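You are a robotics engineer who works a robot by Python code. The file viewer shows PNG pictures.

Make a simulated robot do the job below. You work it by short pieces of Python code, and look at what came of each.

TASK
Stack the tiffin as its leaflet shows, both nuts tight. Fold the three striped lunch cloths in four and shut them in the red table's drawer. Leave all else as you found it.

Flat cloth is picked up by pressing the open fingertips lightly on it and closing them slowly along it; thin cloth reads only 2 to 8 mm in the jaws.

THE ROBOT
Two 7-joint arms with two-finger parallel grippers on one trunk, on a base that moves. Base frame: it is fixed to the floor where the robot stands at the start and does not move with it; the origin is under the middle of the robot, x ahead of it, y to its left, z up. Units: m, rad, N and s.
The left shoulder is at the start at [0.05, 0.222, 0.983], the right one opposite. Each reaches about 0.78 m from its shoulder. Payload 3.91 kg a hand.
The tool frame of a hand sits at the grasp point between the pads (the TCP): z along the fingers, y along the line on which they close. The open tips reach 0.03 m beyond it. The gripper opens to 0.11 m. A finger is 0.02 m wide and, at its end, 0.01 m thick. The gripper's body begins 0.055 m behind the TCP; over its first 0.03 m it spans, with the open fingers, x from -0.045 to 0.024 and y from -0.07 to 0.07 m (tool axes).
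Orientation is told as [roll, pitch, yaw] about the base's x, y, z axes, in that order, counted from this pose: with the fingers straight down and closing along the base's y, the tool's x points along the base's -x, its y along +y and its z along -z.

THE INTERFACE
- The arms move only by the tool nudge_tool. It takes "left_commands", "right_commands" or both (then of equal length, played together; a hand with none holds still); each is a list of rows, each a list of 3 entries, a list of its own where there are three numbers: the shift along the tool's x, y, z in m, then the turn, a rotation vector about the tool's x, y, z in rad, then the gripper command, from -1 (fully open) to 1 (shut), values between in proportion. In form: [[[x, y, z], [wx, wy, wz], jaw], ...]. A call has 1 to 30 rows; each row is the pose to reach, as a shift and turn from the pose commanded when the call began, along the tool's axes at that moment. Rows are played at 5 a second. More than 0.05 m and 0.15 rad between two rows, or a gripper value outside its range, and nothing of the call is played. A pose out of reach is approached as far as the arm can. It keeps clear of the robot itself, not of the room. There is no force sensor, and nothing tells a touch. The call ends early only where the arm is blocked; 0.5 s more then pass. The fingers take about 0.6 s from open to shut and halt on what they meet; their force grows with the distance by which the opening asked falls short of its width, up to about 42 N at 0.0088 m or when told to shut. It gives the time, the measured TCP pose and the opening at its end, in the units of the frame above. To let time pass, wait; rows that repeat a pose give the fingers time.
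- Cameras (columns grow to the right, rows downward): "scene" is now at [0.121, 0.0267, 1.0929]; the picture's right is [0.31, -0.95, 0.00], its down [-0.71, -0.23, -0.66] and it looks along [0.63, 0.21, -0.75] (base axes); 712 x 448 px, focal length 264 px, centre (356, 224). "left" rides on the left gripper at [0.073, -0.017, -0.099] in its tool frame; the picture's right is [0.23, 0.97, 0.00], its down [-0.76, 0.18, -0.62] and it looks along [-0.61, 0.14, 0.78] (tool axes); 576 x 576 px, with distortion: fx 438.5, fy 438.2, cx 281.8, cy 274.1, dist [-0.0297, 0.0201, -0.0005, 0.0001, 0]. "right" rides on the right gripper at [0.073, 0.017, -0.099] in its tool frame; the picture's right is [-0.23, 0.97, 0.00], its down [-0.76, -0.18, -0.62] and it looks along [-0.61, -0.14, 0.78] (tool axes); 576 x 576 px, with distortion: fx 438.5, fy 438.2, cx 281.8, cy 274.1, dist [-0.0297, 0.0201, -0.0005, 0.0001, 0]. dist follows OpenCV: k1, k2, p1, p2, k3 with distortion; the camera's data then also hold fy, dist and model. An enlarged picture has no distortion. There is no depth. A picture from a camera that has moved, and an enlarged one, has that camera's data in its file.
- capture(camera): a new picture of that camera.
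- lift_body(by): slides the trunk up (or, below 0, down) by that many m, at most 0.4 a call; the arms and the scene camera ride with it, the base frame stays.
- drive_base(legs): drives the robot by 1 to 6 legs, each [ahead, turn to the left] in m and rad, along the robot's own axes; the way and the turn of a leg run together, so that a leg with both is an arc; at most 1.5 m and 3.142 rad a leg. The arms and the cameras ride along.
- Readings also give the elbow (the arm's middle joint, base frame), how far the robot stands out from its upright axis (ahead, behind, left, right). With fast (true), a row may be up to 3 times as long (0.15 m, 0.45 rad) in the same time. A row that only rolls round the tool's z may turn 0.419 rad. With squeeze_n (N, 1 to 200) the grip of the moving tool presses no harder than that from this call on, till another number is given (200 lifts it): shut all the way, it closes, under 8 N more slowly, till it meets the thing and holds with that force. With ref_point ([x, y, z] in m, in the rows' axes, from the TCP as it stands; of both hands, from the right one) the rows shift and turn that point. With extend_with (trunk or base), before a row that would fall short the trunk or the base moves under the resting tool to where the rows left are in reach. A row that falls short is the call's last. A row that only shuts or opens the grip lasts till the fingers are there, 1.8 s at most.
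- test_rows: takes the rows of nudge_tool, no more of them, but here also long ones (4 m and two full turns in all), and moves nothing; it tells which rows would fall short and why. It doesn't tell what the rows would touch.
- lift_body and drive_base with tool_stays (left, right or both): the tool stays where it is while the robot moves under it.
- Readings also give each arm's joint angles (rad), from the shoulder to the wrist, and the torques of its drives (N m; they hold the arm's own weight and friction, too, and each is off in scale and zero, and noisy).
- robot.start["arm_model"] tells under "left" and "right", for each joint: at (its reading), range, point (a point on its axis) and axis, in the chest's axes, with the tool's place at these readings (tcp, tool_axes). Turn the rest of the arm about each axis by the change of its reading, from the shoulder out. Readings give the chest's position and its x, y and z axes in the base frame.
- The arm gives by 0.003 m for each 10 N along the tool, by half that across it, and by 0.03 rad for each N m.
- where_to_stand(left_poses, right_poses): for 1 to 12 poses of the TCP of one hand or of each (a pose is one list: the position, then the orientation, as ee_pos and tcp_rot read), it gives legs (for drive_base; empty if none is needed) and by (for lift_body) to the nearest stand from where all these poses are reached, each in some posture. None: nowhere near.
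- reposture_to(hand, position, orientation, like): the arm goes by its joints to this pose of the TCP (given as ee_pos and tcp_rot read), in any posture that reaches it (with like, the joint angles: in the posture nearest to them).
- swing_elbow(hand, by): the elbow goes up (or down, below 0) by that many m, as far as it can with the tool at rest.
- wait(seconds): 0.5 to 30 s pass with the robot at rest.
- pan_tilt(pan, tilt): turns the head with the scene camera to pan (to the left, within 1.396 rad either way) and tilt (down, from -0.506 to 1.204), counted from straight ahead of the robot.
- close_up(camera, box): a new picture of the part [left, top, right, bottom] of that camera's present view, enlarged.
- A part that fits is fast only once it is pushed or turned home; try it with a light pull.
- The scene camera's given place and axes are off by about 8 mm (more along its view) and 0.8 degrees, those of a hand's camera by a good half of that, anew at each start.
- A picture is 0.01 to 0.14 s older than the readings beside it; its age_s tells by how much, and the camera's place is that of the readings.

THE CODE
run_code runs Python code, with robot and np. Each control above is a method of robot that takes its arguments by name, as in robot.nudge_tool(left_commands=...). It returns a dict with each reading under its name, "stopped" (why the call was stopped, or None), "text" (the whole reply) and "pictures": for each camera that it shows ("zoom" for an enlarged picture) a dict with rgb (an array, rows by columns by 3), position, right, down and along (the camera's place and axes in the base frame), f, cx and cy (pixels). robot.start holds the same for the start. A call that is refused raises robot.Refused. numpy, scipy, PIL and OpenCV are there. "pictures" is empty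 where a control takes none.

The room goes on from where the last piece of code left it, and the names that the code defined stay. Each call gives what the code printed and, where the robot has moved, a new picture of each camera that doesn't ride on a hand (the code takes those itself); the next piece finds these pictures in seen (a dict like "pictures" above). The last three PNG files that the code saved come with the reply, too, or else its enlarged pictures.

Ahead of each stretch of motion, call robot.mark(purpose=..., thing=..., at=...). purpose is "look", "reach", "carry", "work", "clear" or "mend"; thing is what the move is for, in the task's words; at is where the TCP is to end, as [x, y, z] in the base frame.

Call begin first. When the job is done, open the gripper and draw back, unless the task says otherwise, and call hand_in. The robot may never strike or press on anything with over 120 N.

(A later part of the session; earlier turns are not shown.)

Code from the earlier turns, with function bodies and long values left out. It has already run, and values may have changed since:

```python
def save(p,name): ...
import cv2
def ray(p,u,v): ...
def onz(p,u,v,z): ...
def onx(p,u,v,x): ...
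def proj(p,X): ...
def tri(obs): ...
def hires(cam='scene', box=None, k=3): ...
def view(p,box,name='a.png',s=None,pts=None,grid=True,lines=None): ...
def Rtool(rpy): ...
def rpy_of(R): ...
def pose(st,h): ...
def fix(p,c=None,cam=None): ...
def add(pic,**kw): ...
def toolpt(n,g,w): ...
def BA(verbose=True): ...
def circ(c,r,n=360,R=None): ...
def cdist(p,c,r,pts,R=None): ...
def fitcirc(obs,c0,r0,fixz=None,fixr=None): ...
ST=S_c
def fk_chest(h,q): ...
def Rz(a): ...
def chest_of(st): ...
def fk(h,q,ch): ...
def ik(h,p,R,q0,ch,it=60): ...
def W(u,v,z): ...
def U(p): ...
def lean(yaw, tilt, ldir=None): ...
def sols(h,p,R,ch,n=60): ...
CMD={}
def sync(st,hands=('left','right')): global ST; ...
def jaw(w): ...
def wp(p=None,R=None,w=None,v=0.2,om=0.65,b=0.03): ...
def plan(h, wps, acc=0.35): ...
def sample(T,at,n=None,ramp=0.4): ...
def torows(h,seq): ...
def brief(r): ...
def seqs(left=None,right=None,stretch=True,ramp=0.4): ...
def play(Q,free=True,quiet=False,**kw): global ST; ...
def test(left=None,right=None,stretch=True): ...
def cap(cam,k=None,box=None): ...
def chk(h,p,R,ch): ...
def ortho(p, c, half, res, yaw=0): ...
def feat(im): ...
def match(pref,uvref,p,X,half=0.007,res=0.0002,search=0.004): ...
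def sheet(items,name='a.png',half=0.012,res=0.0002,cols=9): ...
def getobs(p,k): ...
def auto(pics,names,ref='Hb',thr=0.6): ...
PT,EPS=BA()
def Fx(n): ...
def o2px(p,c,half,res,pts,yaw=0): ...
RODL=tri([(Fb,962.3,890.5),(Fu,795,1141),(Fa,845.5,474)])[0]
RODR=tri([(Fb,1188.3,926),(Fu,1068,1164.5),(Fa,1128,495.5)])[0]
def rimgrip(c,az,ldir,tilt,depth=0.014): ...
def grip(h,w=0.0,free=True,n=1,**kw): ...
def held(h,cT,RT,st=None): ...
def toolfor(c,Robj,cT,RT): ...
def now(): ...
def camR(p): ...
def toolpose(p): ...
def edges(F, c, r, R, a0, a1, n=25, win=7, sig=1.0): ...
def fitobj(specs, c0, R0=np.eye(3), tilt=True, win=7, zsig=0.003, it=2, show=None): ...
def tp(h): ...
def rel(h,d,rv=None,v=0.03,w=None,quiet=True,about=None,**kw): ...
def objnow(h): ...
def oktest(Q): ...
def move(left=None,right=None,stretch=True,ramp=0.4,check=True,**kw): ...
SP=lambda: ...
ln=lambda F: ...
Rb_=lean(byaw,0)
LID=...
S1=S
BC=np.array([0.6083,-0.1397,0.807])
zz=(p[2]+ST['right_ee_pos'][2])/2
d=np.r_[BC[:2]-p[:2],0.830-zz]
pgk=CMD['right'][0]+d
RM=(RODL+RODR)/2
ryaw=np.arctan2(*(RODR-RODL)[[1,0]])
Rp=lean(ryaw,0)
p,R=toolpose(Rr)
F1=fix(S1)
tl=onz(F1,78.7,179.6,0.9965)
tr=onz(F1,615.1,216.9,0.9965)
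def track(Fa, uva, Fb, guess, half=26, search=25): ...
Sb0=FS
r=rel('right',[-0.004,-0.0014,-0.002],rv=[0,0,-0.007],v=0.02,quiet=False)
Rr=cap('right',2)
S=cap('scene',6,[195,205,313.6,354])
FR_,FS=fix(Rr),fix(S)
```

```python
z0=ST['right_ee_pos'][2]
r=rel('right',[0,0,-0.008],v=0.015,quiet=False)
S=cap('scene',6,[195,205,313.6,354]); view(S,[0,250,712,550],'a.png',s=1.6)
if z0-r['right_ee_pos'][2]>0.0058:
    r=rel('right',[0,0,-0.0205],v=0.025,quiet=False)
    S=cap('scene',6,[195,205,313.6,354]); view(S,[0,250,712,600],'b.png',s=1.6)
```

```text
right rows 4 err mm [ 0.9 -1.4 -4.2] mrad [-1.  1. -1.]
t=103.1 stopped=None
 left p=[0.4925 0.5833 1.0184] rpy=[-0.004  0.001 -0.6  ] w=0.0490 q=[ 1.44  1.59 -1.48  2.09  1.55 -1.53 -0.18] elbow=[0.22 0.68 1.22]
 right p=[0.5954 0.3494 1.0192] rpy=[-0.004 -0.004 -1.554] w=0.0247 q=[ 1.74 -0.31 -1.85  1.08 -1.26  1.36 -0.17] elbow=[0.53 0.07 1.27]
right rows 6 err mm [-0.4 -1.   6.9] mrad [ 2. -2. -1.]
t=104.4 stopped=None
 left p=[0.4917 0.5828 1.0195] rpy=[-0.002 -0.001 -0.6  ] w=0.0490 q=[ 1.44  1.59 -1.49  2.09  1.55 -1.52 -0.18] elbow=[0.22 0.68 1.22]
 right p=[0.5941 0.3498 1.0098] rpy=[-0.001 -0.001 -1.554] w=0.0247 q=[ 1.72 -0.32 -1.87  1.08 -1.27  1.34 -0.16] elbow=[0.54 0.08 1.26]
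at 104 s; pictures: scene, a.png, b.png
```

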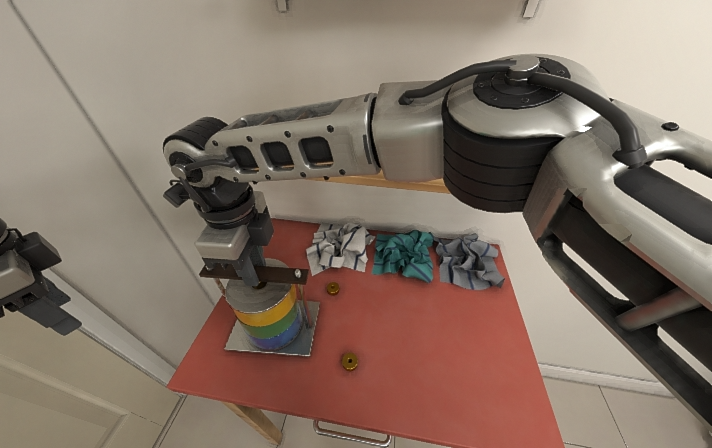

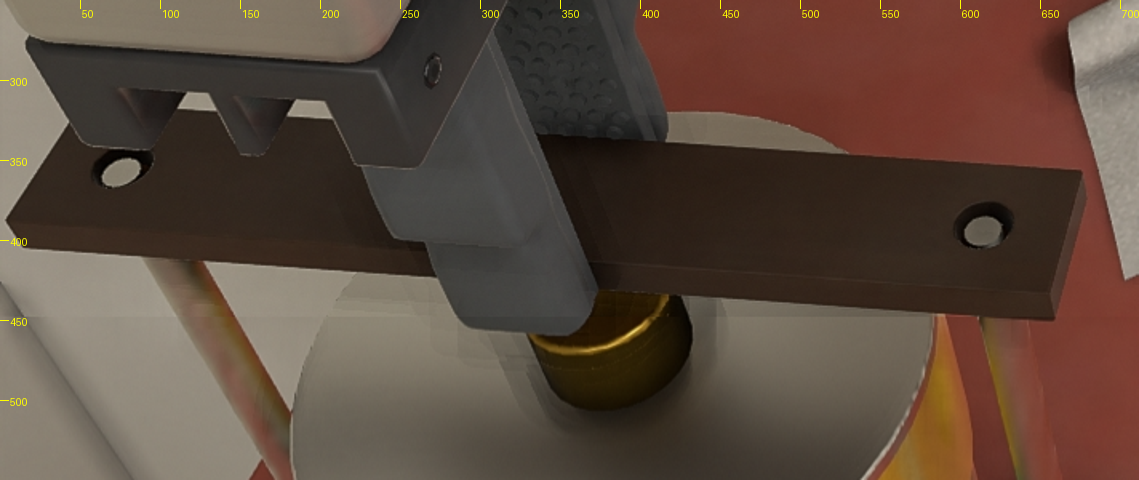

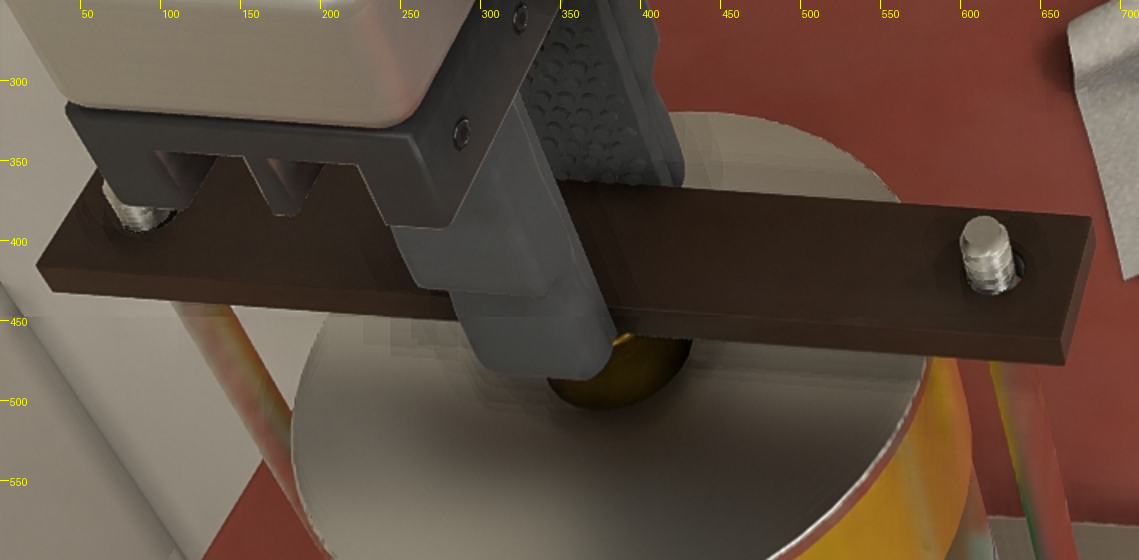

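```python
FS=fix(S)
for z in (0.968,0.970,0.972,0.974,0.976): print(z,onz(F1,373,254,z))
print('knob base',fitobj([(F1,0.0125,0,170,290)],[0.595,0.3515,0.953],tilt=False,zsig=0.00005,win=5)[0])
for z in (0.976,0.978,0.98,0.984,0.986,0.988): print(z,'corner top',onz(FS,1091/1.6,250+217/1.6,z),onz(FS,1062/1.6,250+338/1.6,z),onz(FS,37/1.6,250+264/1.6,z),'bottom',onz(FS,1064/1.6,250+364/1.6,z))
print(ST['right_joint torques'])
Rr=cap('right',2); save(Rr,'a.png')
Z=robot.close_up(camera='scene',box=[270,258,315,290])['pictures']['zoom']; save(Z,'b.png')
```

```text
0.968 [0.5963 0.3525 0.968 ]
0.97 [0.595  0.3514 0.97  ]
0.972 [0.5937 0.3504 0.972 ]
0.974 [0.5923 0.3494 0.974 ]
0.976 [0.591  0.3484 0.976 ]
fit [0.5948 0.3513 0.953 ] axis [0. 0. 1.] [(25, 0.0, 0.2)]
knob base [0.5948 0.3513 0.953 ]
0.976 corner top [0.6161 0.2674 0.976 ] [0.5904 0.2664 0.976 ] [0.5866 0.4476 0.976 ] bottom [0.5853 0.2648 0.976 ]
0.978 corner top [0.6146 0.2668 0.978 ] [0.589  0.2658 0.978 ] [0.5853 0.446  0.978 ] bottom [0.584  0.2642 0.978 ]
0.98 corner top [0.6132 0.2662 0.98  ] [0.5877 0.2652 0.98  ] [0.584  0.4444 0.98  ] bottom [0.5826 0.2637 0.98  ]
0.984 corner top [0.6102 0.2651 0.984 ] [0.585  0.2641 0.984 ] [0.5813 0.4413 0.984 ] bottom [0.58   0.2625 0.984 ]
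0.986 corner top [0.6087 0.2645 0.986 ] [0.5837 0.2635 0.986 ] [0.58   0.4397 0.986 ] bottom [0.5787 0.262  0.986 ]
0.988 corner top [0.6072 0.2639 0.988 ] [0.5823 0.263  0.988 ] [0.5787 0.4382 0.988 ] bottom [0.5774 0.2614 0.988 ]
[6.16, -0.31, -0.95, -1.38, -0.05, -0.23, 0.1]
at 104 s; pictures: a.png, b.png
```

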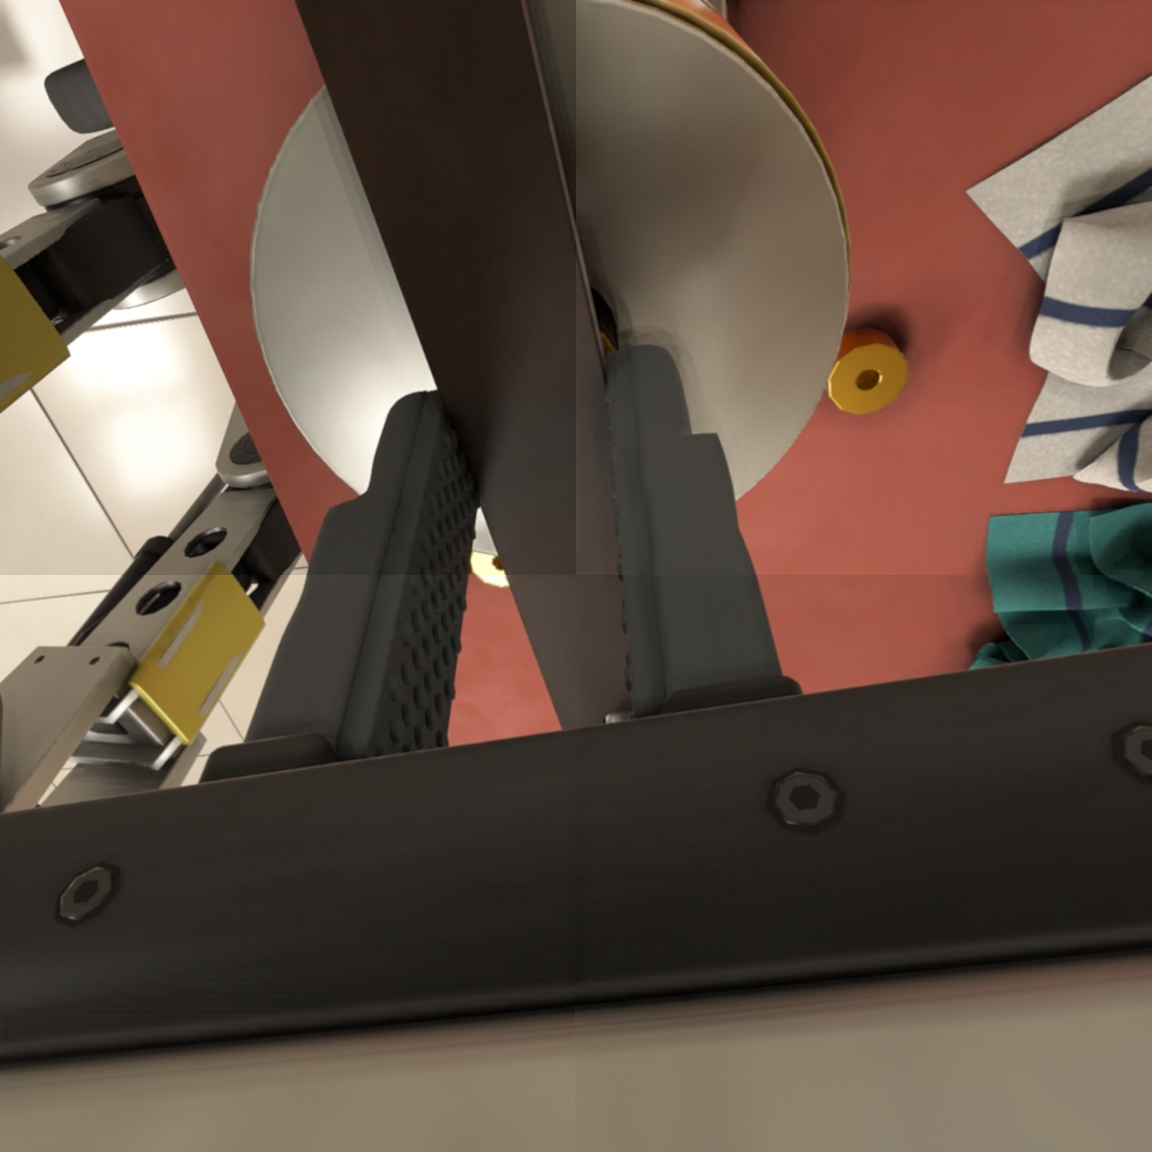

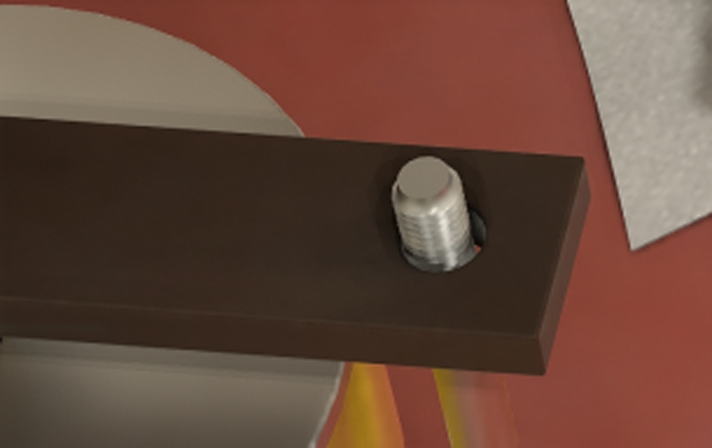

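```python
robot.mark(purpose='work',thing='bar',at=[0.595,0.352,1.001])
p0,R0_=CMD['right']
r=move(right=[wp(p0+[0,0.0003,0.0085],v=0.03,b=0.001),wp(p0+[0,0.0012,0.0095],v=0.01,b=0.001),wp(p0+[0,0.0012,0.004],v=0.01)],free=False,ramp=0.2)
print(ST['right_joint torques'])
Z=robot.close_up(camera='scene',box=[270,258,315,290])['pictures']['zoom']; save(Z,'b.png')
S=cap('scene',6,[195,205,313.6,354]); view(S,[0,250,712,600],'a.png',s=1.6)
```

```text
right rows 6 err mm [ 0.  -0.8 -2.6] mrad [ 1.  0. -2.]
t=105.9 stopped=None
 left p=[0.4909 0.583  1.0199] rpy=[-0.004  0.001 -0.6  ] w=0.0490 q=[ 1.44  1.59 -1.48  2.09  1.55 -1.53 -0.18] elbow=[0.22 0.68 1.22]
 right p=[0.5945 0.3512 1.0043] rpy=[-0.003 -0.002 -1.555] w=0.0247 q=[ 1.71 -0.32 -1.87  1.07 -1.28  1.34 -0.17] elbow=[0.53 0.07 1.26]
[15.73, 1.43, 5.33, -2.35, -0.04, -0.05, 0.04]
at 106 s; pictures: scene, b.png, a.png
```

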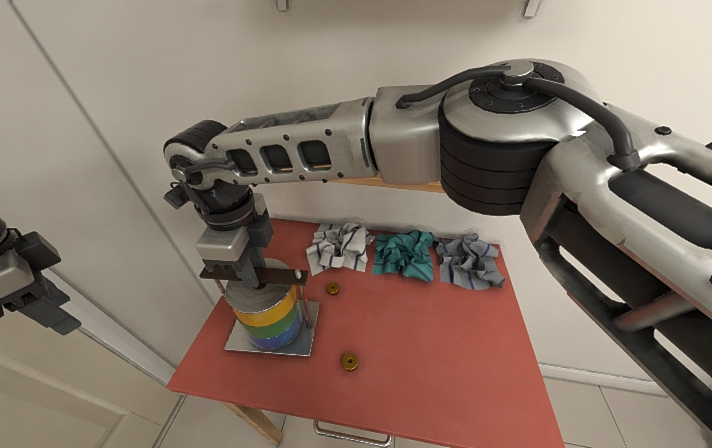

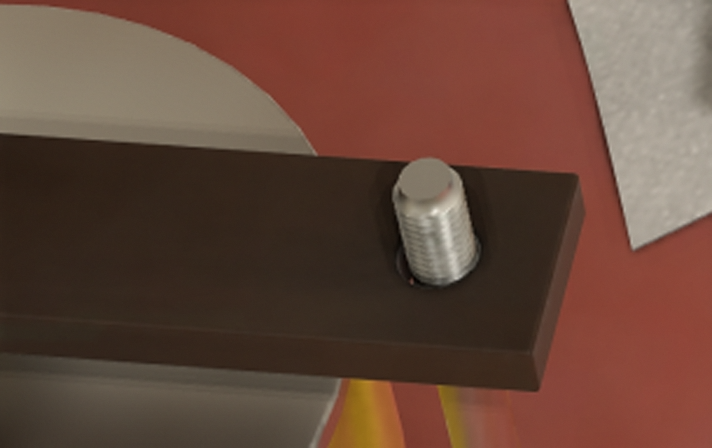

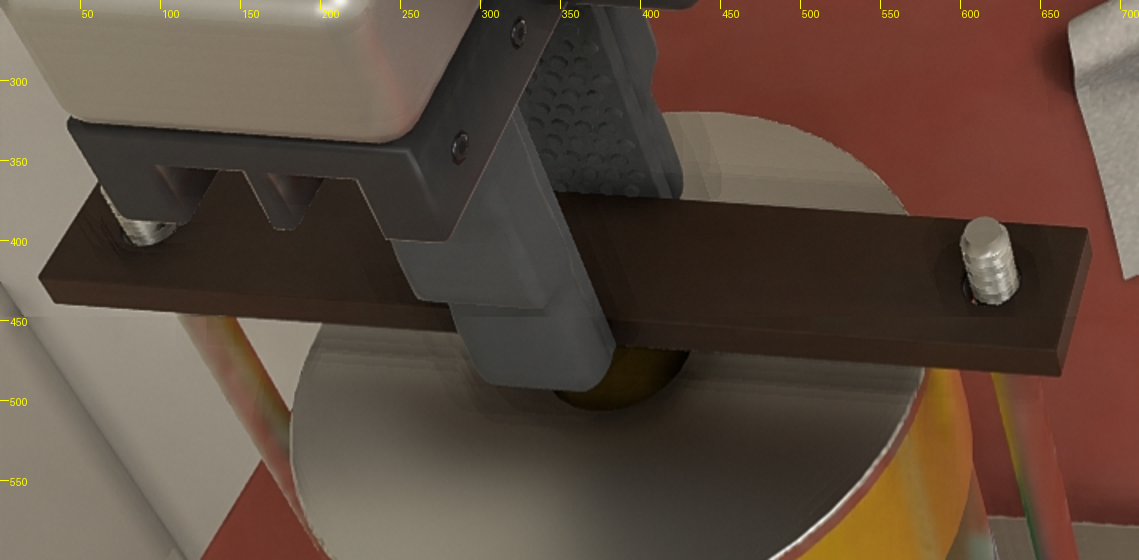

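```python
r=rel('right',[0,-0.0003,-0.006],v=0.012,quiet=False)
print(ST['right_joint torques'])
Z=robot.close_up(camera='scene',box=[270,258,315,290])['pictures']['zoom']; save(Z,'b.png')
S=cap('scene',6,[195,205,313.6,354]); view(S,[0,250,712,600],'a.png',s=1.6)
```

```text
right rows 4 err mm [ 0.4  0.5 -0.3] mrad [ 1. -2. -2.]
t=106.7 stopped=None
 left p=[0.4906 0.5828 1.0201] rpy=[-0.002  0.001 -0.6  ] w=0.0490 q=[ 1.44  1.59 -1.48  2.09  1.55 -1.53 -0.18] elbow=[0.22 0.68 1.22]
 right p=[0.5949 0.3522 1.0006] rpy=[-0.001 -0.002 -1.555] w=0.0247 q=[ 1.7  -0.32 -1.88  1.07 -1.28  1.34 -0.16] elbow=[0.54 0.08 1.26]
[13.35, 1.72, 3.88, -2.35, -0.05, -0.07, 0.0]
at 107 s; pictures: scene, b.png, a.png
```

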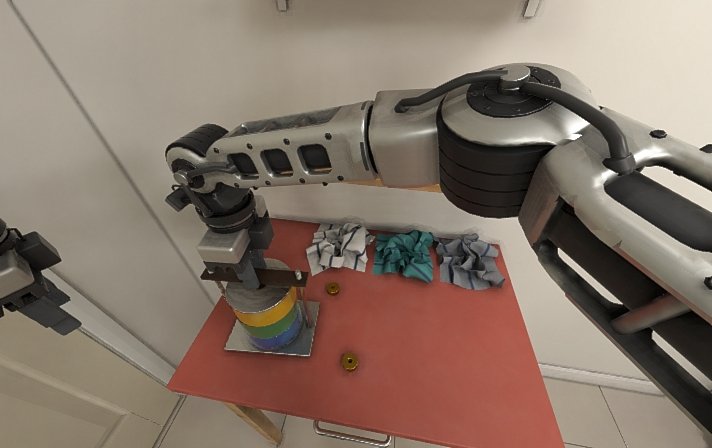

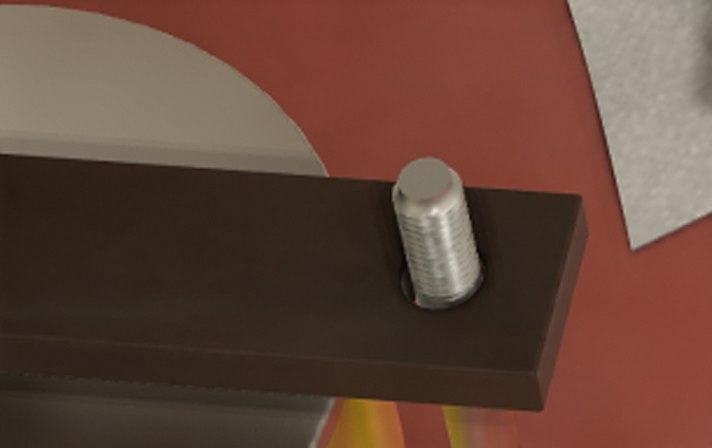

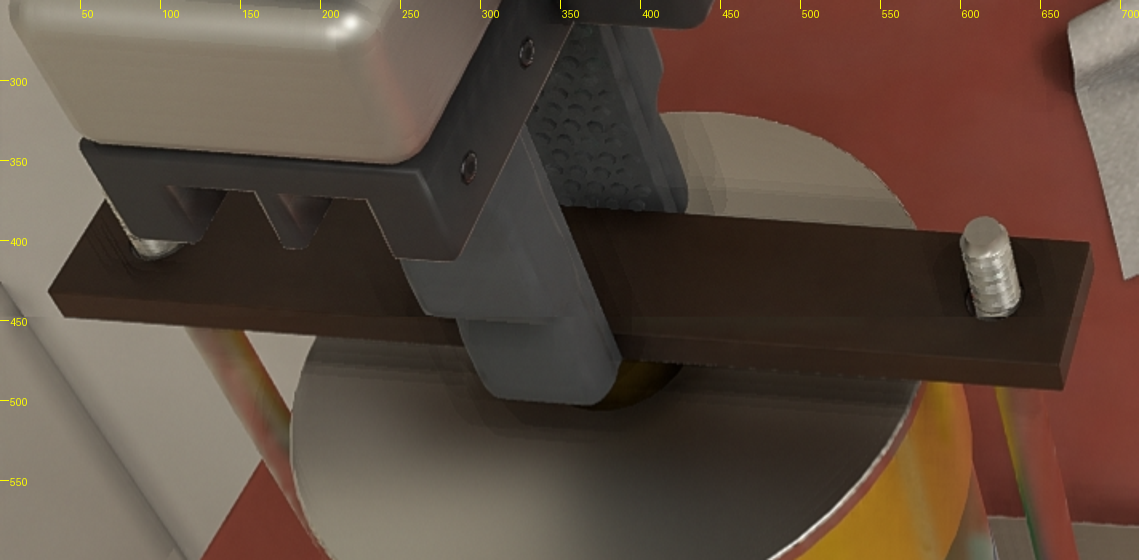

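```python
p0=CMD['right'][0]
robot.mark(purpose='clear',thing='bar',at=(p0+[0,0,0.05]).tolist())
r=grip('right',0.045,quiet=True)
NF=PT['nutF']+[-0.0003,-0.0002,0]; Rn=lean(0.63,0)
robot.mark(purpose='reach',thing='far nut',at=[NF[0],NF[1],0.8314])
r=move(right=[wp(p0+[0,0,0.055],v=0.15,b=0.02),wp([0.62,0.17,1.05],lean(-0.5,0),om=0.7,b=0.05),wp([0.675,0.175,0.90],Rn,0.05,om=0.7,b=0.04),wp([NF[0],NF[1],0.866],v=0.1)])
Rr=cap('right',2); FR_=fix(Rr)
S=cap('scene',6,[195,225,313.6,374]); save(S,'b.png')
sheet([(FR_,NF,'R')],half=0.04,res=0.0001,cols=1)
```

```text
right rows 24 err mm [-1.7 -1.5 -2.5] mrad [-8.  0.  2.]
t=112.4 stopped=None
 left p=[0.4908 0.583  1.0198] rpy=[-0.004  0.001 -0.6  ] w=0.0490 q=[ 1.44  1.59 -1.48  2.09  1.55 -1.53 -0.18] elbow=[0.22 0.68 1.22]
 right p=[0.6916 0.2446 0.8635] rpy=[-0.006  0.005  0.632] w=0.0499 q=[ 1.36 -0.1  -1.89  0.89 -1.55  1.22 -2.66] elbow=[0.55 0.02 1.16]
at 112 s; pictures: scene, b.png, a.png
```

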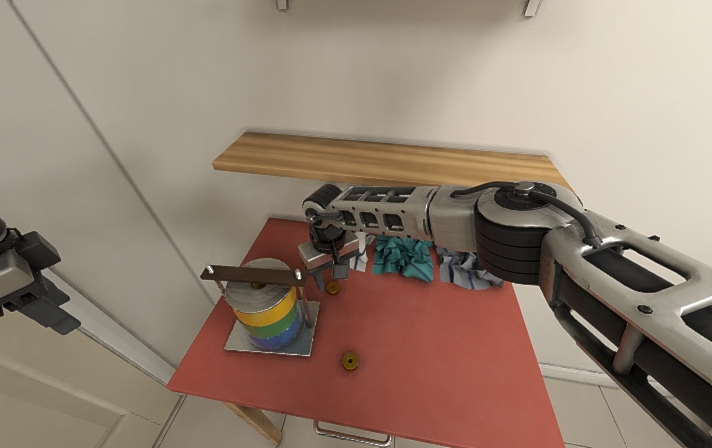

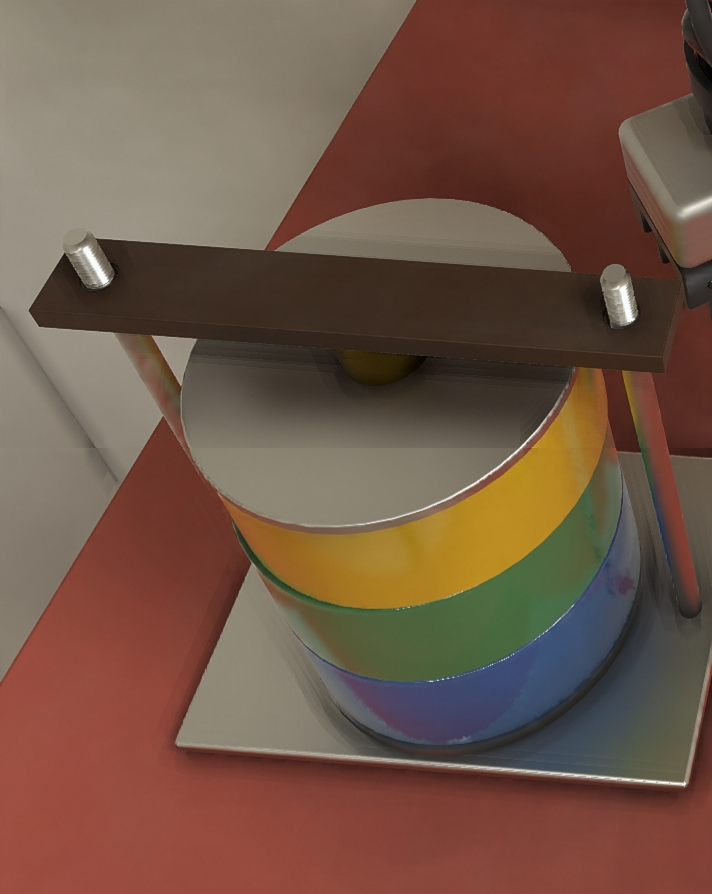

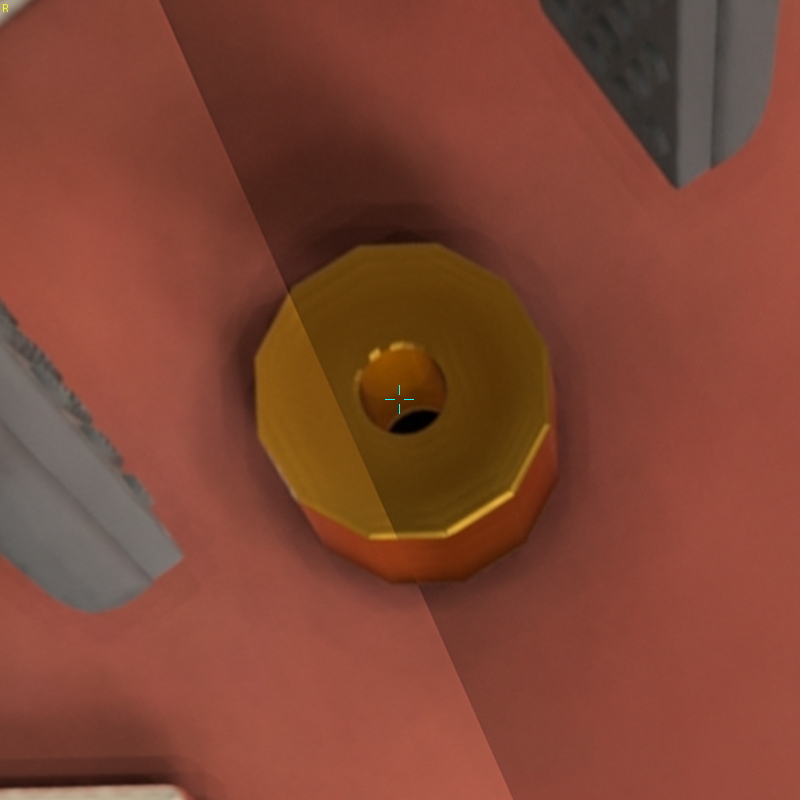

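```python
nc=NF+[0.001,-0.0003,0]
p,R=toolpose(Rr); print(p); zz=(p[2]+ST['right_ee_pos'][2])/2
d=np.r_[nc[:2]-p[:2],0.8316-zz]; print(d)
pgk=CMD['right'][0]+d; Rn=lean(0.555,0)
r=move(right=[wp(pgk+[0,0,0.014],Rn,0.044,v=0.06,b=0.004),wp(pgk,v=0.04)],quiet=True,free=False)
r=grip('right',0.0,free=True); print(r['right_grip_width'])
assert 0.026<r['right_grip_width']<0.032
pgk=CMD['right'][0]; print(tp('right')[0])
RR=np.array([0.5960,0.2788,0.9965]); RL=np.array([0.5924,0.4262,0.9965])
robot.mark(purpose='carry',thing='far nut',at=[RR[0],RR[1],1.025])
r=move(right=[wp(pgk+[0,-0.008,0.03],v=0.1,b=0.02),wp([0.665,0.205,0.95],v=0.18,b=0.04),wp([0.635,0.225,1.055],v=0.18,b=0.03),wp([RR[0],RR[1],1.055],lean(0.85,0),v=0.12,b=0.01),wp([RR[0],RR[1],1.037],v=0.06)])
Rr=cap('right',2); FR_=fix(Rr); S=cap('scene',6,[235,225,353.6,299.6]); FS=fix(S)
print(toolpose(Rr)[0])
view(Rr,[300,0,850,700],'a.png'); save(S,'b.png')
```

```text
[0.6915 0.2454 0.8656]
[ 0.0028  0.0004 -0.0329]
right rows 1 err mm [-1.1  1.9  0.8] mrad [1. 2. 1.]
t=114.8 stopped=None
 left p=[0.4908 0.583  1.0198] rpy=[-0.004  0.001 -0.6  ] w=0.0490 q=[ 1.44  1.59 -1.48  2.09  1.55 -1.53 -0.18] elbow=[0.22 0.68 1.22]
 right p=[0.6933 0.2469 0.8314] rpy=[0.002 0.001 0.556] w=0.0277 q=[ 1.29 -0.15 -1.9   0.76 -1.56  1.17 -2.66] elbow=[0.54 0.03 1.13]
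0.0277
[0.6942 0.2473 0.8314]
right rows 14 err mm [ 1.4 -1.2  0.2] mrad [ 5. -0. -2.]
t=117.9 stopped=None
 left p=[0.4909 0.5829 1.0198] rpy=[-0.004  0.001 -0.6  ] w=0.0490 q=[ 1.44  1.59 -1.48  2.09  1.55 -1.53 -0.18] elbow=[0.22 0.68 1.22]
 right p=[0.5974 0.2776 1.0372] rpy=[ 0.003 -0.004  0.848] w=0.0277 q=[ 1.72 -0.02 -1.72  1.43 -1.4   1.43 -2.47] elbow=[ 0.56 -0.01  1.26]
[0.5962 0.2794 1.0362]
at 118 s; pictures: scene, a.png, b.png
```

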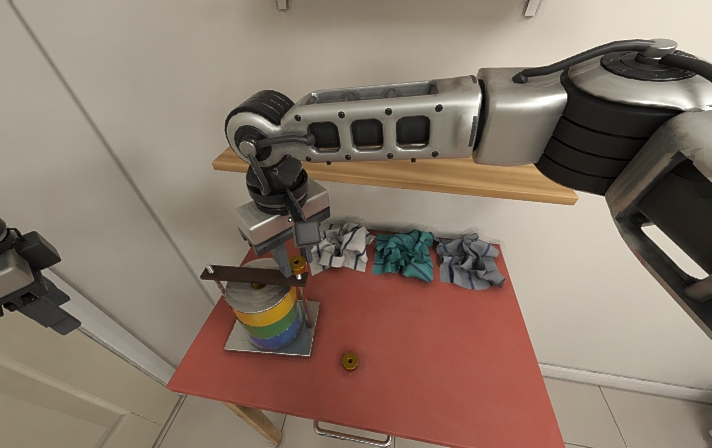

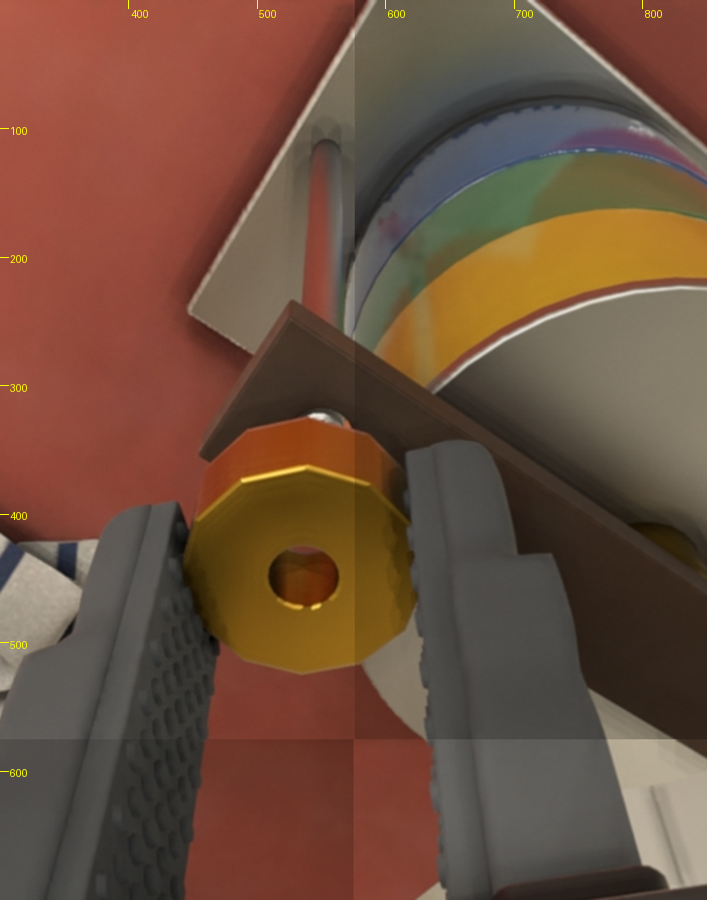

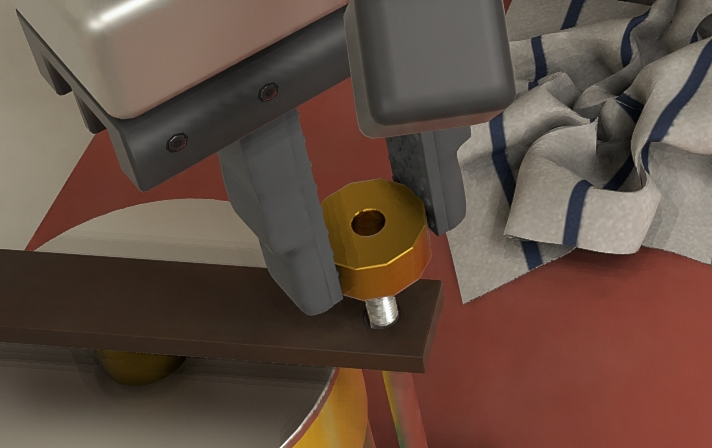

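```python
k=900/700
hn=(304/k+300,577/k); sn=(368,222.5)
print('tri nut',tri([(FR_,*hn),(FS,*sn)]))
p,R=toolpose(Rr)
for z in (1.016,1.017,1.018): print(z,'hand',onz(FR_,*hn,z),'tool',R.T@(onz(FR_,*hn,z)-p),'scene',onz(FS,*sn,z))
cor=[(241,480),(307,466),(371,484),(301,674),(245,658),(364,664)]
for z in (1.016,1.017,1.018):
    P=np.array([onz(FR_,u/k+300,v/k,z) for u,v in cor]); print(z,np.linalg.norm(P[1]-P[3]),np.linalg.norm(P[0]-P[5]),np.linalg.norm(P[2]-P[4]))
print('plate BR',onz(FR_,188/k+300,311/k,0.806),PT['pBR'])
print('bar corners hand',onz(FR_,292/k+300,306/k,0.978),onz(FR_,198/k+300,456/k,0.978),'scene',onz(FS,422,358,0.978),onz(FS,442,280,0.978))
print('bar bottom corner hand',onz(FR_,292/k+300,298/k,0.970),'scene',onz(FS,424,372,0.970))
print('rod tip scene (prev)',onz(FS,375,272,0.9965),'rod base',onz(FS,384,318,0.978),'foot hand',onz(FR_,327/k+300,150/k,0.806))
view(S,[280,150,480,400],'b.png',s=4,lines=[proj(FS,circ(RR,0.003,40)).tolist(),proj(FS,circ([*RR[:2],0.978],0.004,40)).tolist()])
view(Rr,[420,200,700,560],'a.png',s=2.5,lines=[proj(FR_,circ(RR,0.003,40)).tolist(),proj(FR_,circ([*RR[:2],0.978],0.004,40)).tolist()])
```

```text
tri nut (array([0.5919, 0.2758, 1.0237]), [0.0004, 0.0004])
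1.016 hand [0.5961 0.2788 1.016 ] tool [ 0.0006 -0.0004  0.0202] scene [0.5978 0.2781 1.016 ]
1.017 hand [0.5955 0.2785 1.017 ] tool [ 0.0012 -0.0002  0.0192] scene [0.597  0.2778 1.017 ]
1.018 hand [0.595  0.2781 1.018 ] tool [0.0018 0.     0.0182] scene [0.5962 0.2774 1.018 ]
1.016 0.03016909345552502 0.03048419591454655 0.02984210308933914
1.017 0.029911427746489784 0.030223839004377067 0.029587230112696487
1.018 0.029653762037454425 0.029963482094207627 0.02933235713605383
plate BR [0.653  0.2711 0.806 ] [0.6551 0.2705 0.8059]
bar corners hand [0.581  0.2654 0.978 ] [0.608  0.2666 0.978 ] scene [0.5836 0.2651 0.978 ] [0.6094 0.2657 0.978 ]
bar bottom corner hand [0.5825 0.2661 0.97  ] scene [0.5845 0.2657 0.97  ]
rod tip scene (prev) [0.5967 0.2788 0.9965] rod base [0.5952 0.2785 0.978 ] foot hand [0.5938 0.2792 0.806 ]
at 118 s; pictures: b.png, a.png
```

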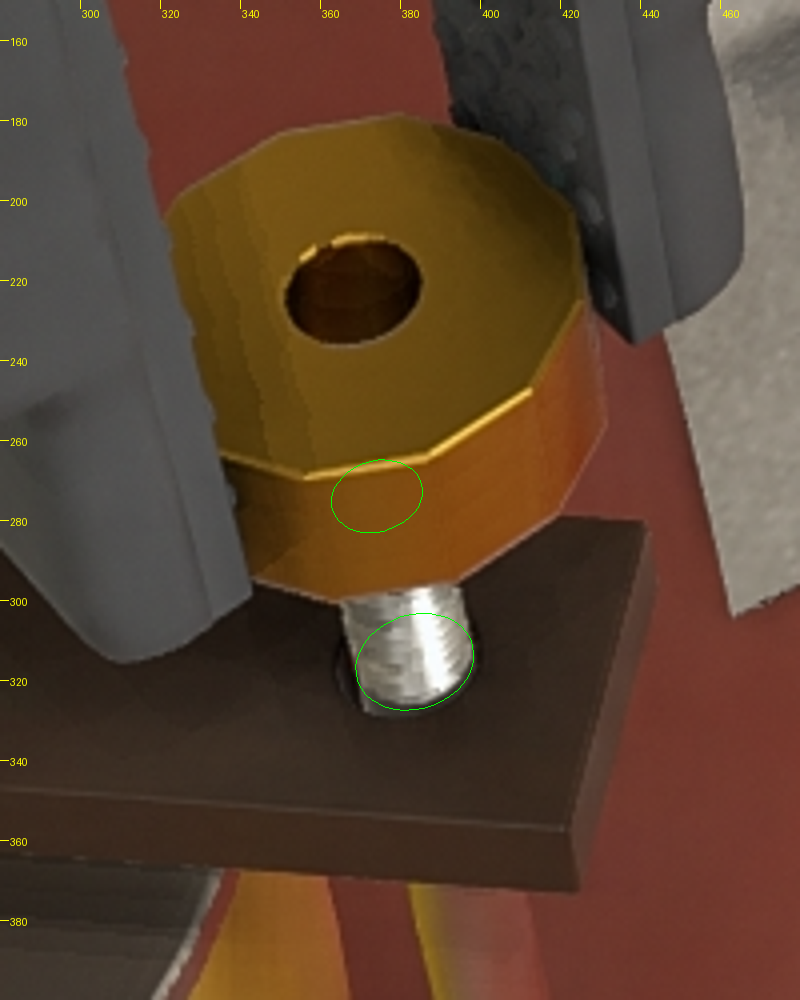

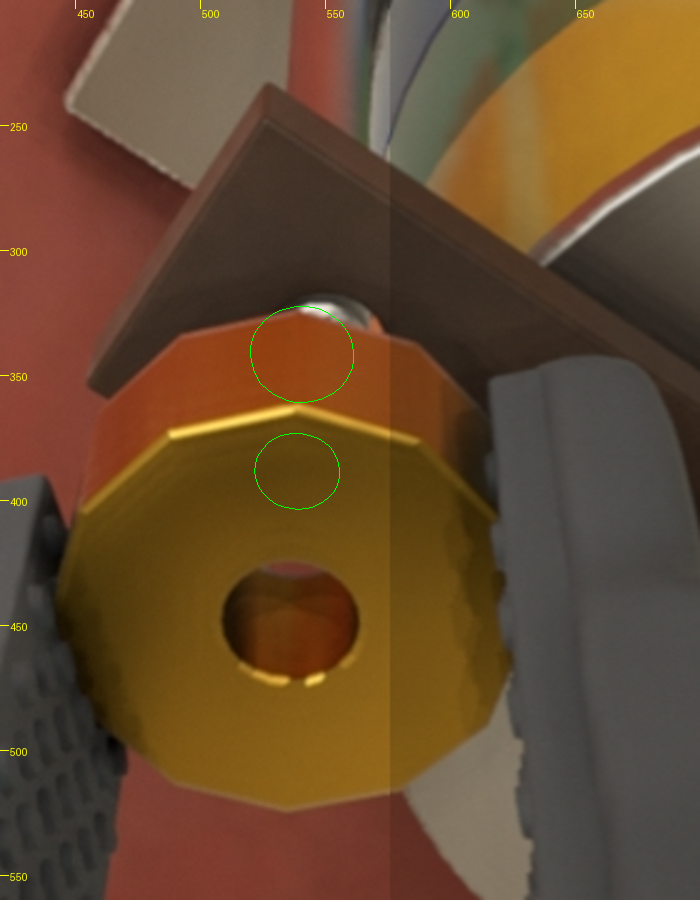

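```python
robot.mark(purpose='work',thing='far nut on the right rod',at=[RR[0],RR[1],1.012])
Sn0=FS; Rn0=FR_
r=rel('right',[-0.0014,0.0013,-0.0045],v=0.015,quiet=False); print(ST['right_joint torques'])
Rr=cap('right',2); FR_=fix(Rr); S=cap('scene',6,[235,225,353.6,299.6]); FS=fix(S)
p,R=toolpose(Rr); print(p)
uv,sc=track(Sn0,sn,FS,(368,235),half=24); print(uv,sc)
zn=(p[2]+ST['right_ee_pos'][2])/2-0.0196
print('scene nut',onz(FS,*uv,zn),'hand nut',onz(FR_,*hn,p[2]-0.0193))
u2,sc=track(Sn0,(422,358),FS,(422,358),half=14,search=6); print('bar corner scene',onz(FS,*u2,0.978),sc)
u3,sc=track(Rn0,(292/k+300,306/k),FR_,(292/k+300,306/k+8),half=20); print('bar corner hand',onz(FR_,*u3,0.978),sc)
view(S,[280,150,480,400],'b.png',s=4,lines=[proj(FS,circ([0.5957,0.279,zn],0.0043,40)).tolist()])
view(Rr,[420,200,700,560],'a.png',s=2.5)
```

```text
right rows 3 err mm [ 0.8 -0.1  0.2] mrad [ 0. -1. -0.]
t=118.8 stopped=None
 left p=[0.4909 0.583  1.0197] rpy=[-0.004  0.001 -0.6  ] w=0.0490 q=[ 1.44  1.59 -1.48  2.09  1.55 -1.53 -0.18] elbow=[0.22 0.68 1.22]
 right p=[0.5968 0.2788 1.0329] rpy=[ 0.002 -0.005  0.848] w=0.0277 q=[ 1.71 -0.03 -1.73  1.43 -1.41  1.43 -2.47] elbow=[ 0.57 -0.01  1.26]
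[15.97, 1.0, 6.74, -1.36, 0.05, -0.07, 0.01]
[0.5959 0.2805 1.0349]
[364.4007 234.7444] 0.9742082953453064
scene nut [0.5951 0.2787 1.0143] hand nut [0.5953 0.2795 1.0156]
bar corner scene [0.5837 0.2652 0.978 ] 0.9967502951622009
bar corner hand [0.5823 0.2657 0.978 ] 0.9837411046028137
at 119 s; pictures: scene, b.png, a.png
```

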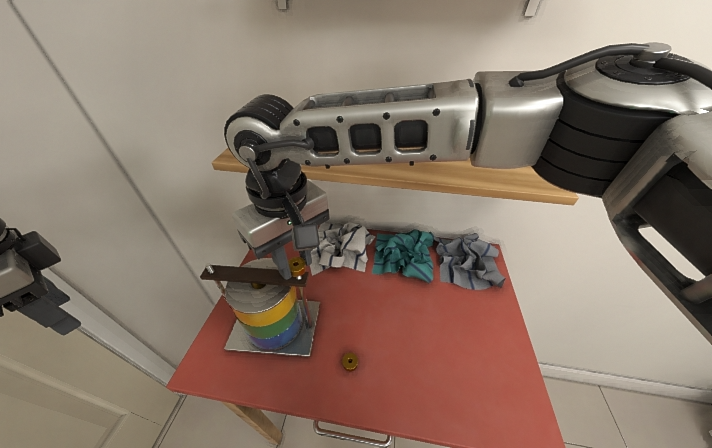

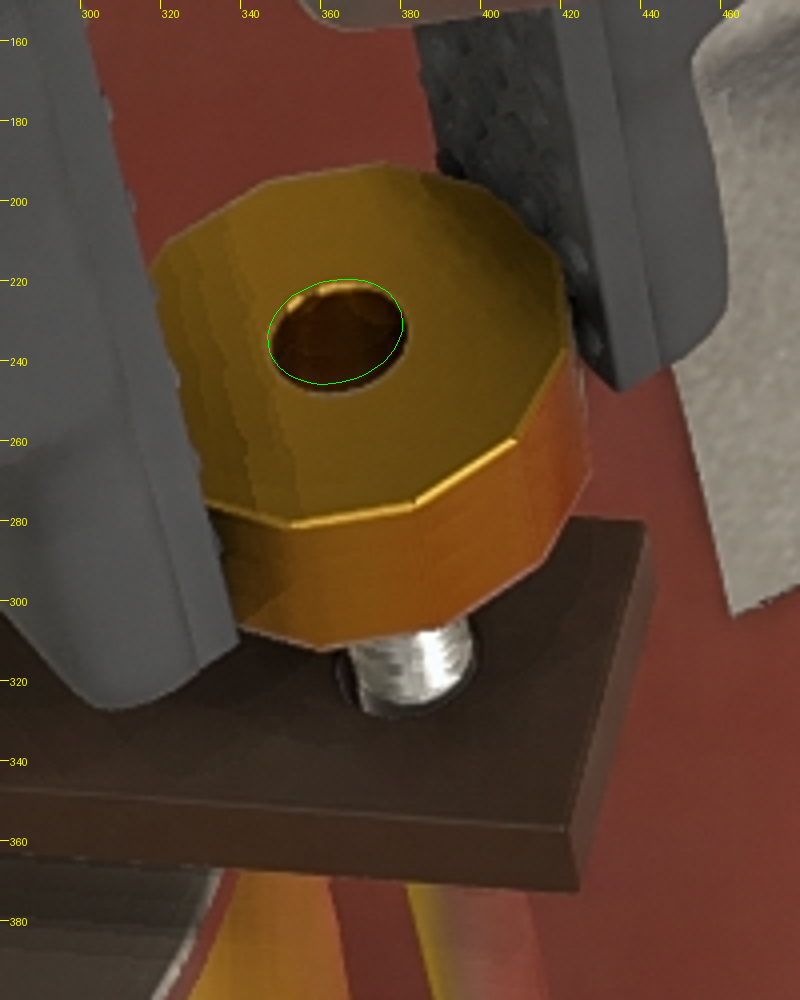

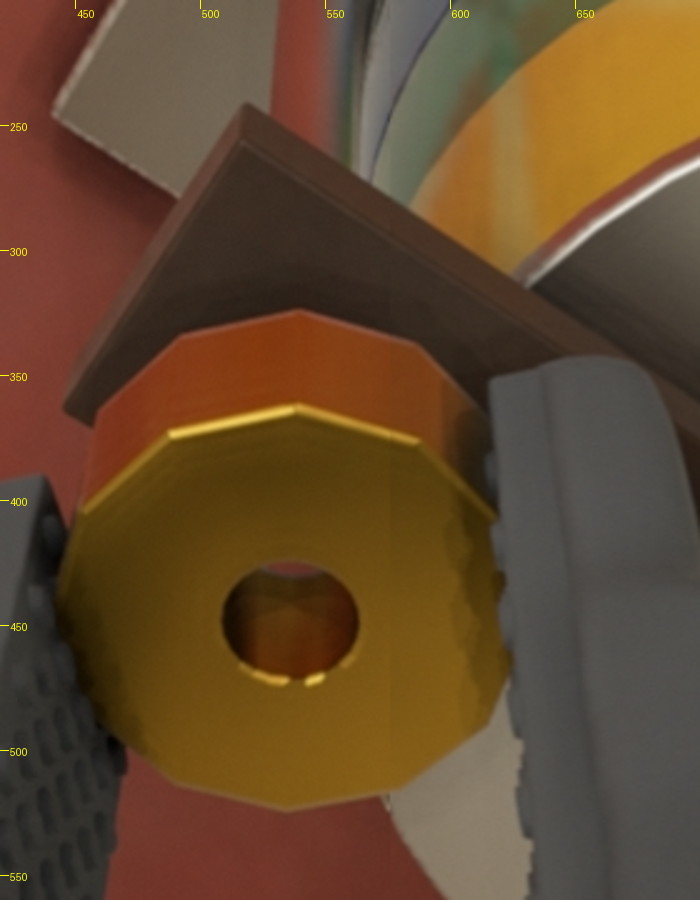

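```python
def wrench(h,st,st0):
    q=st[h+'_joint angles']; p,R,pts,ax=fk(h,q,chest_of(st))
    J=np.r_[np.cross(ax,p-pts).T,ax.T]; dt=np.array(st[h+'_joint torques'])-np.array(st0[h+'_joint torques'])
    w=1/np.array([0.6,0.6,0.35,0.35,0.06,0.06,0.04]); A=np.r_[(J.T*w[:,None]),np.diag([0.03,0.03,0.01,5,5,0.5])]
    return -np.linalg.lstsq(A,np.r_[dt*w,np.zeros(6)],rcond=None)[0]
st0=ST
def nutlook(name=None):
    global S,FS
    S=cap('scene',6,[235,225,353.6,299.6]); FS=fix(S)
    if name: view(S,[280,150,480,400],name,s=3.5)
for i,dz in enumerate((-0.0055,-0.003)):
    r=rel('right',[0,0,dz],v=0.012); nutlook('ab'[i]+'.png')
    uv,sc=track(Sn0,sn,FS,(368,245),half=24)
    print(r['right_ee_pos'],CMD['right'][0],wrench('right',r,st0),uv,sc,onx(FS,*uv,0.5957))
    if wrench('right',r,st0)[2]>7: break
```

```text
[0.5971, 0.2789, 1.0295] [0.596  0.2789 1.0272] [ 0.2606  0.631   1.6482  0.0661 -0.1079 -0.0063] [368.1511 246.6516] 0.9736944437026978 [0.5957 0.2786 1.0086]
[0.5956, 0.278, 1.0242] [0.596  0.2789 1.0242] [ 1.4472  0.8096 -0.0589  0.0513  0.014   0.0102] [369.4135 255.813 ] 0.9624141454696655 [0.5957 0.2788 1.0047]
at 121 s; pictures: scene, a.png, b.png
```

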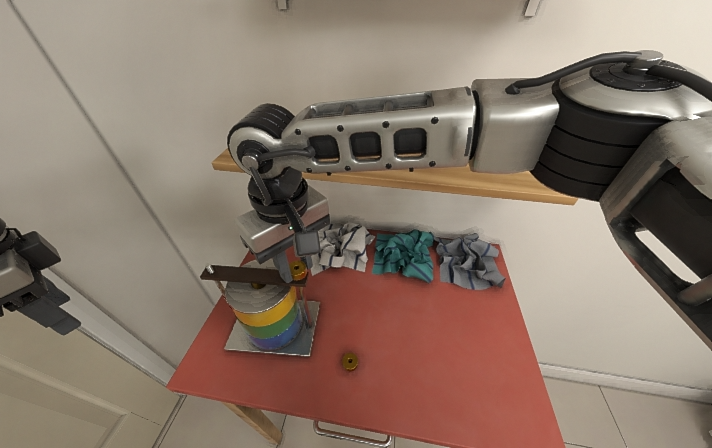

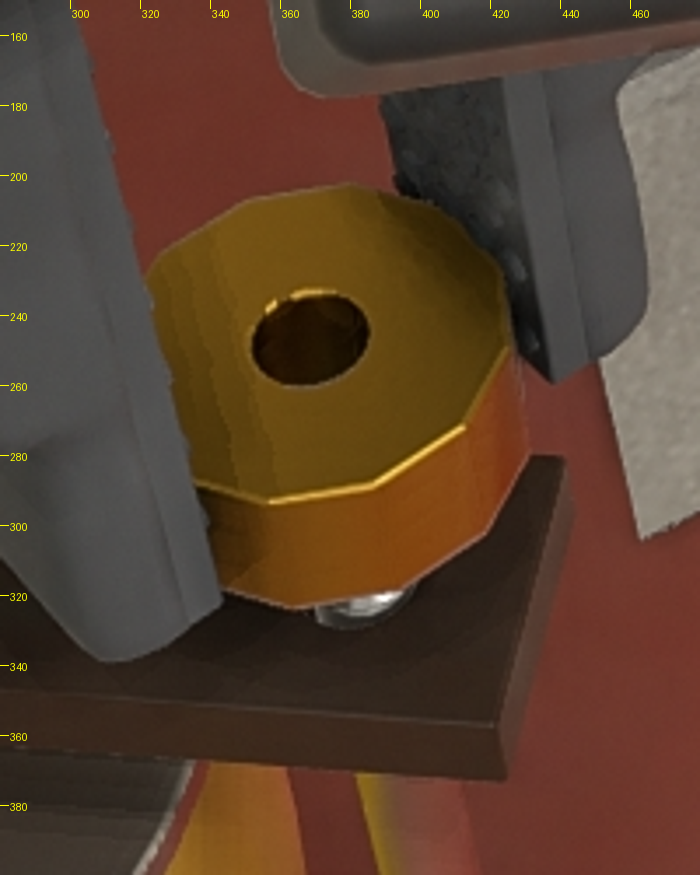

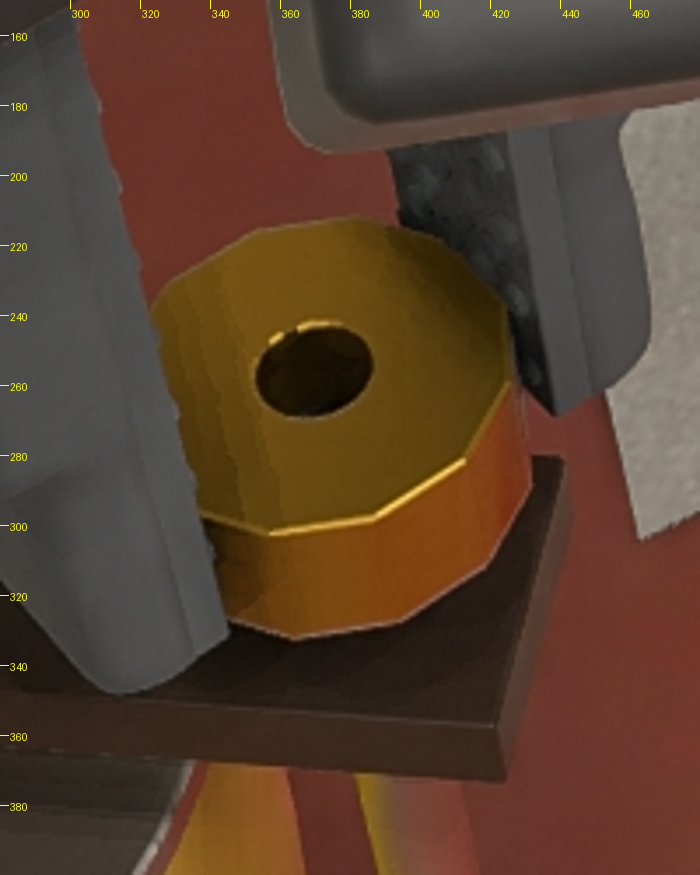

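```python
for i in range(4):
    r=rel('right',[0,0,-0.0035],v=0.012); nutlook('a.png')
    uv,sc=track(Sn0,sn,FS,(371,262+6*i),half=20)
    f=wrench('right',r,st0); print(r['right_ee_pos'],CMD['right'][0],f,uv,sc,onx(FS,*uv,0.5957))
    if f[2]>4: break
```

```text
[0.5957, 0.2785, 1.0209] [0.596  0.2789 1.0207] [ 0.0875  0.3501  0.4222  0.0469 -0.0939  0.0132] [370.7794 262.9943] 0.9405477046966553 [0.5957 0.2789 1.0015]
[0.5968, 0.2782, 1.0173] [0.596  0.2789 1.0172] [ 0.9825  1.6755 -2.006   0.0798 -0.1298  0.0342] [373.1726 271.5937] 0.36980247497558594 [0.5957 0.2788 0.9979]
[0.597, 0.2777, 1.0158] [0.596  0.2789 1.0137] [ 2.3824  1.2851  3.1494 -0.0577 -0.0591 -0.0586] [374.6793 274.9466] 0.2478434145450592 [0.5957 0.2785 0.9967]
[0.5971, 0.2777, 1.0158] [0.596  0.2789 1.0102] [ 1.6785 -0.5967 11.6419  0.1117 -0.0041 -0.0492] [374.2108 274.6197] 0.24747703969478607 [0.5957 0.2787 0.9966]
at 124 s; pictures: scene, a.png
```

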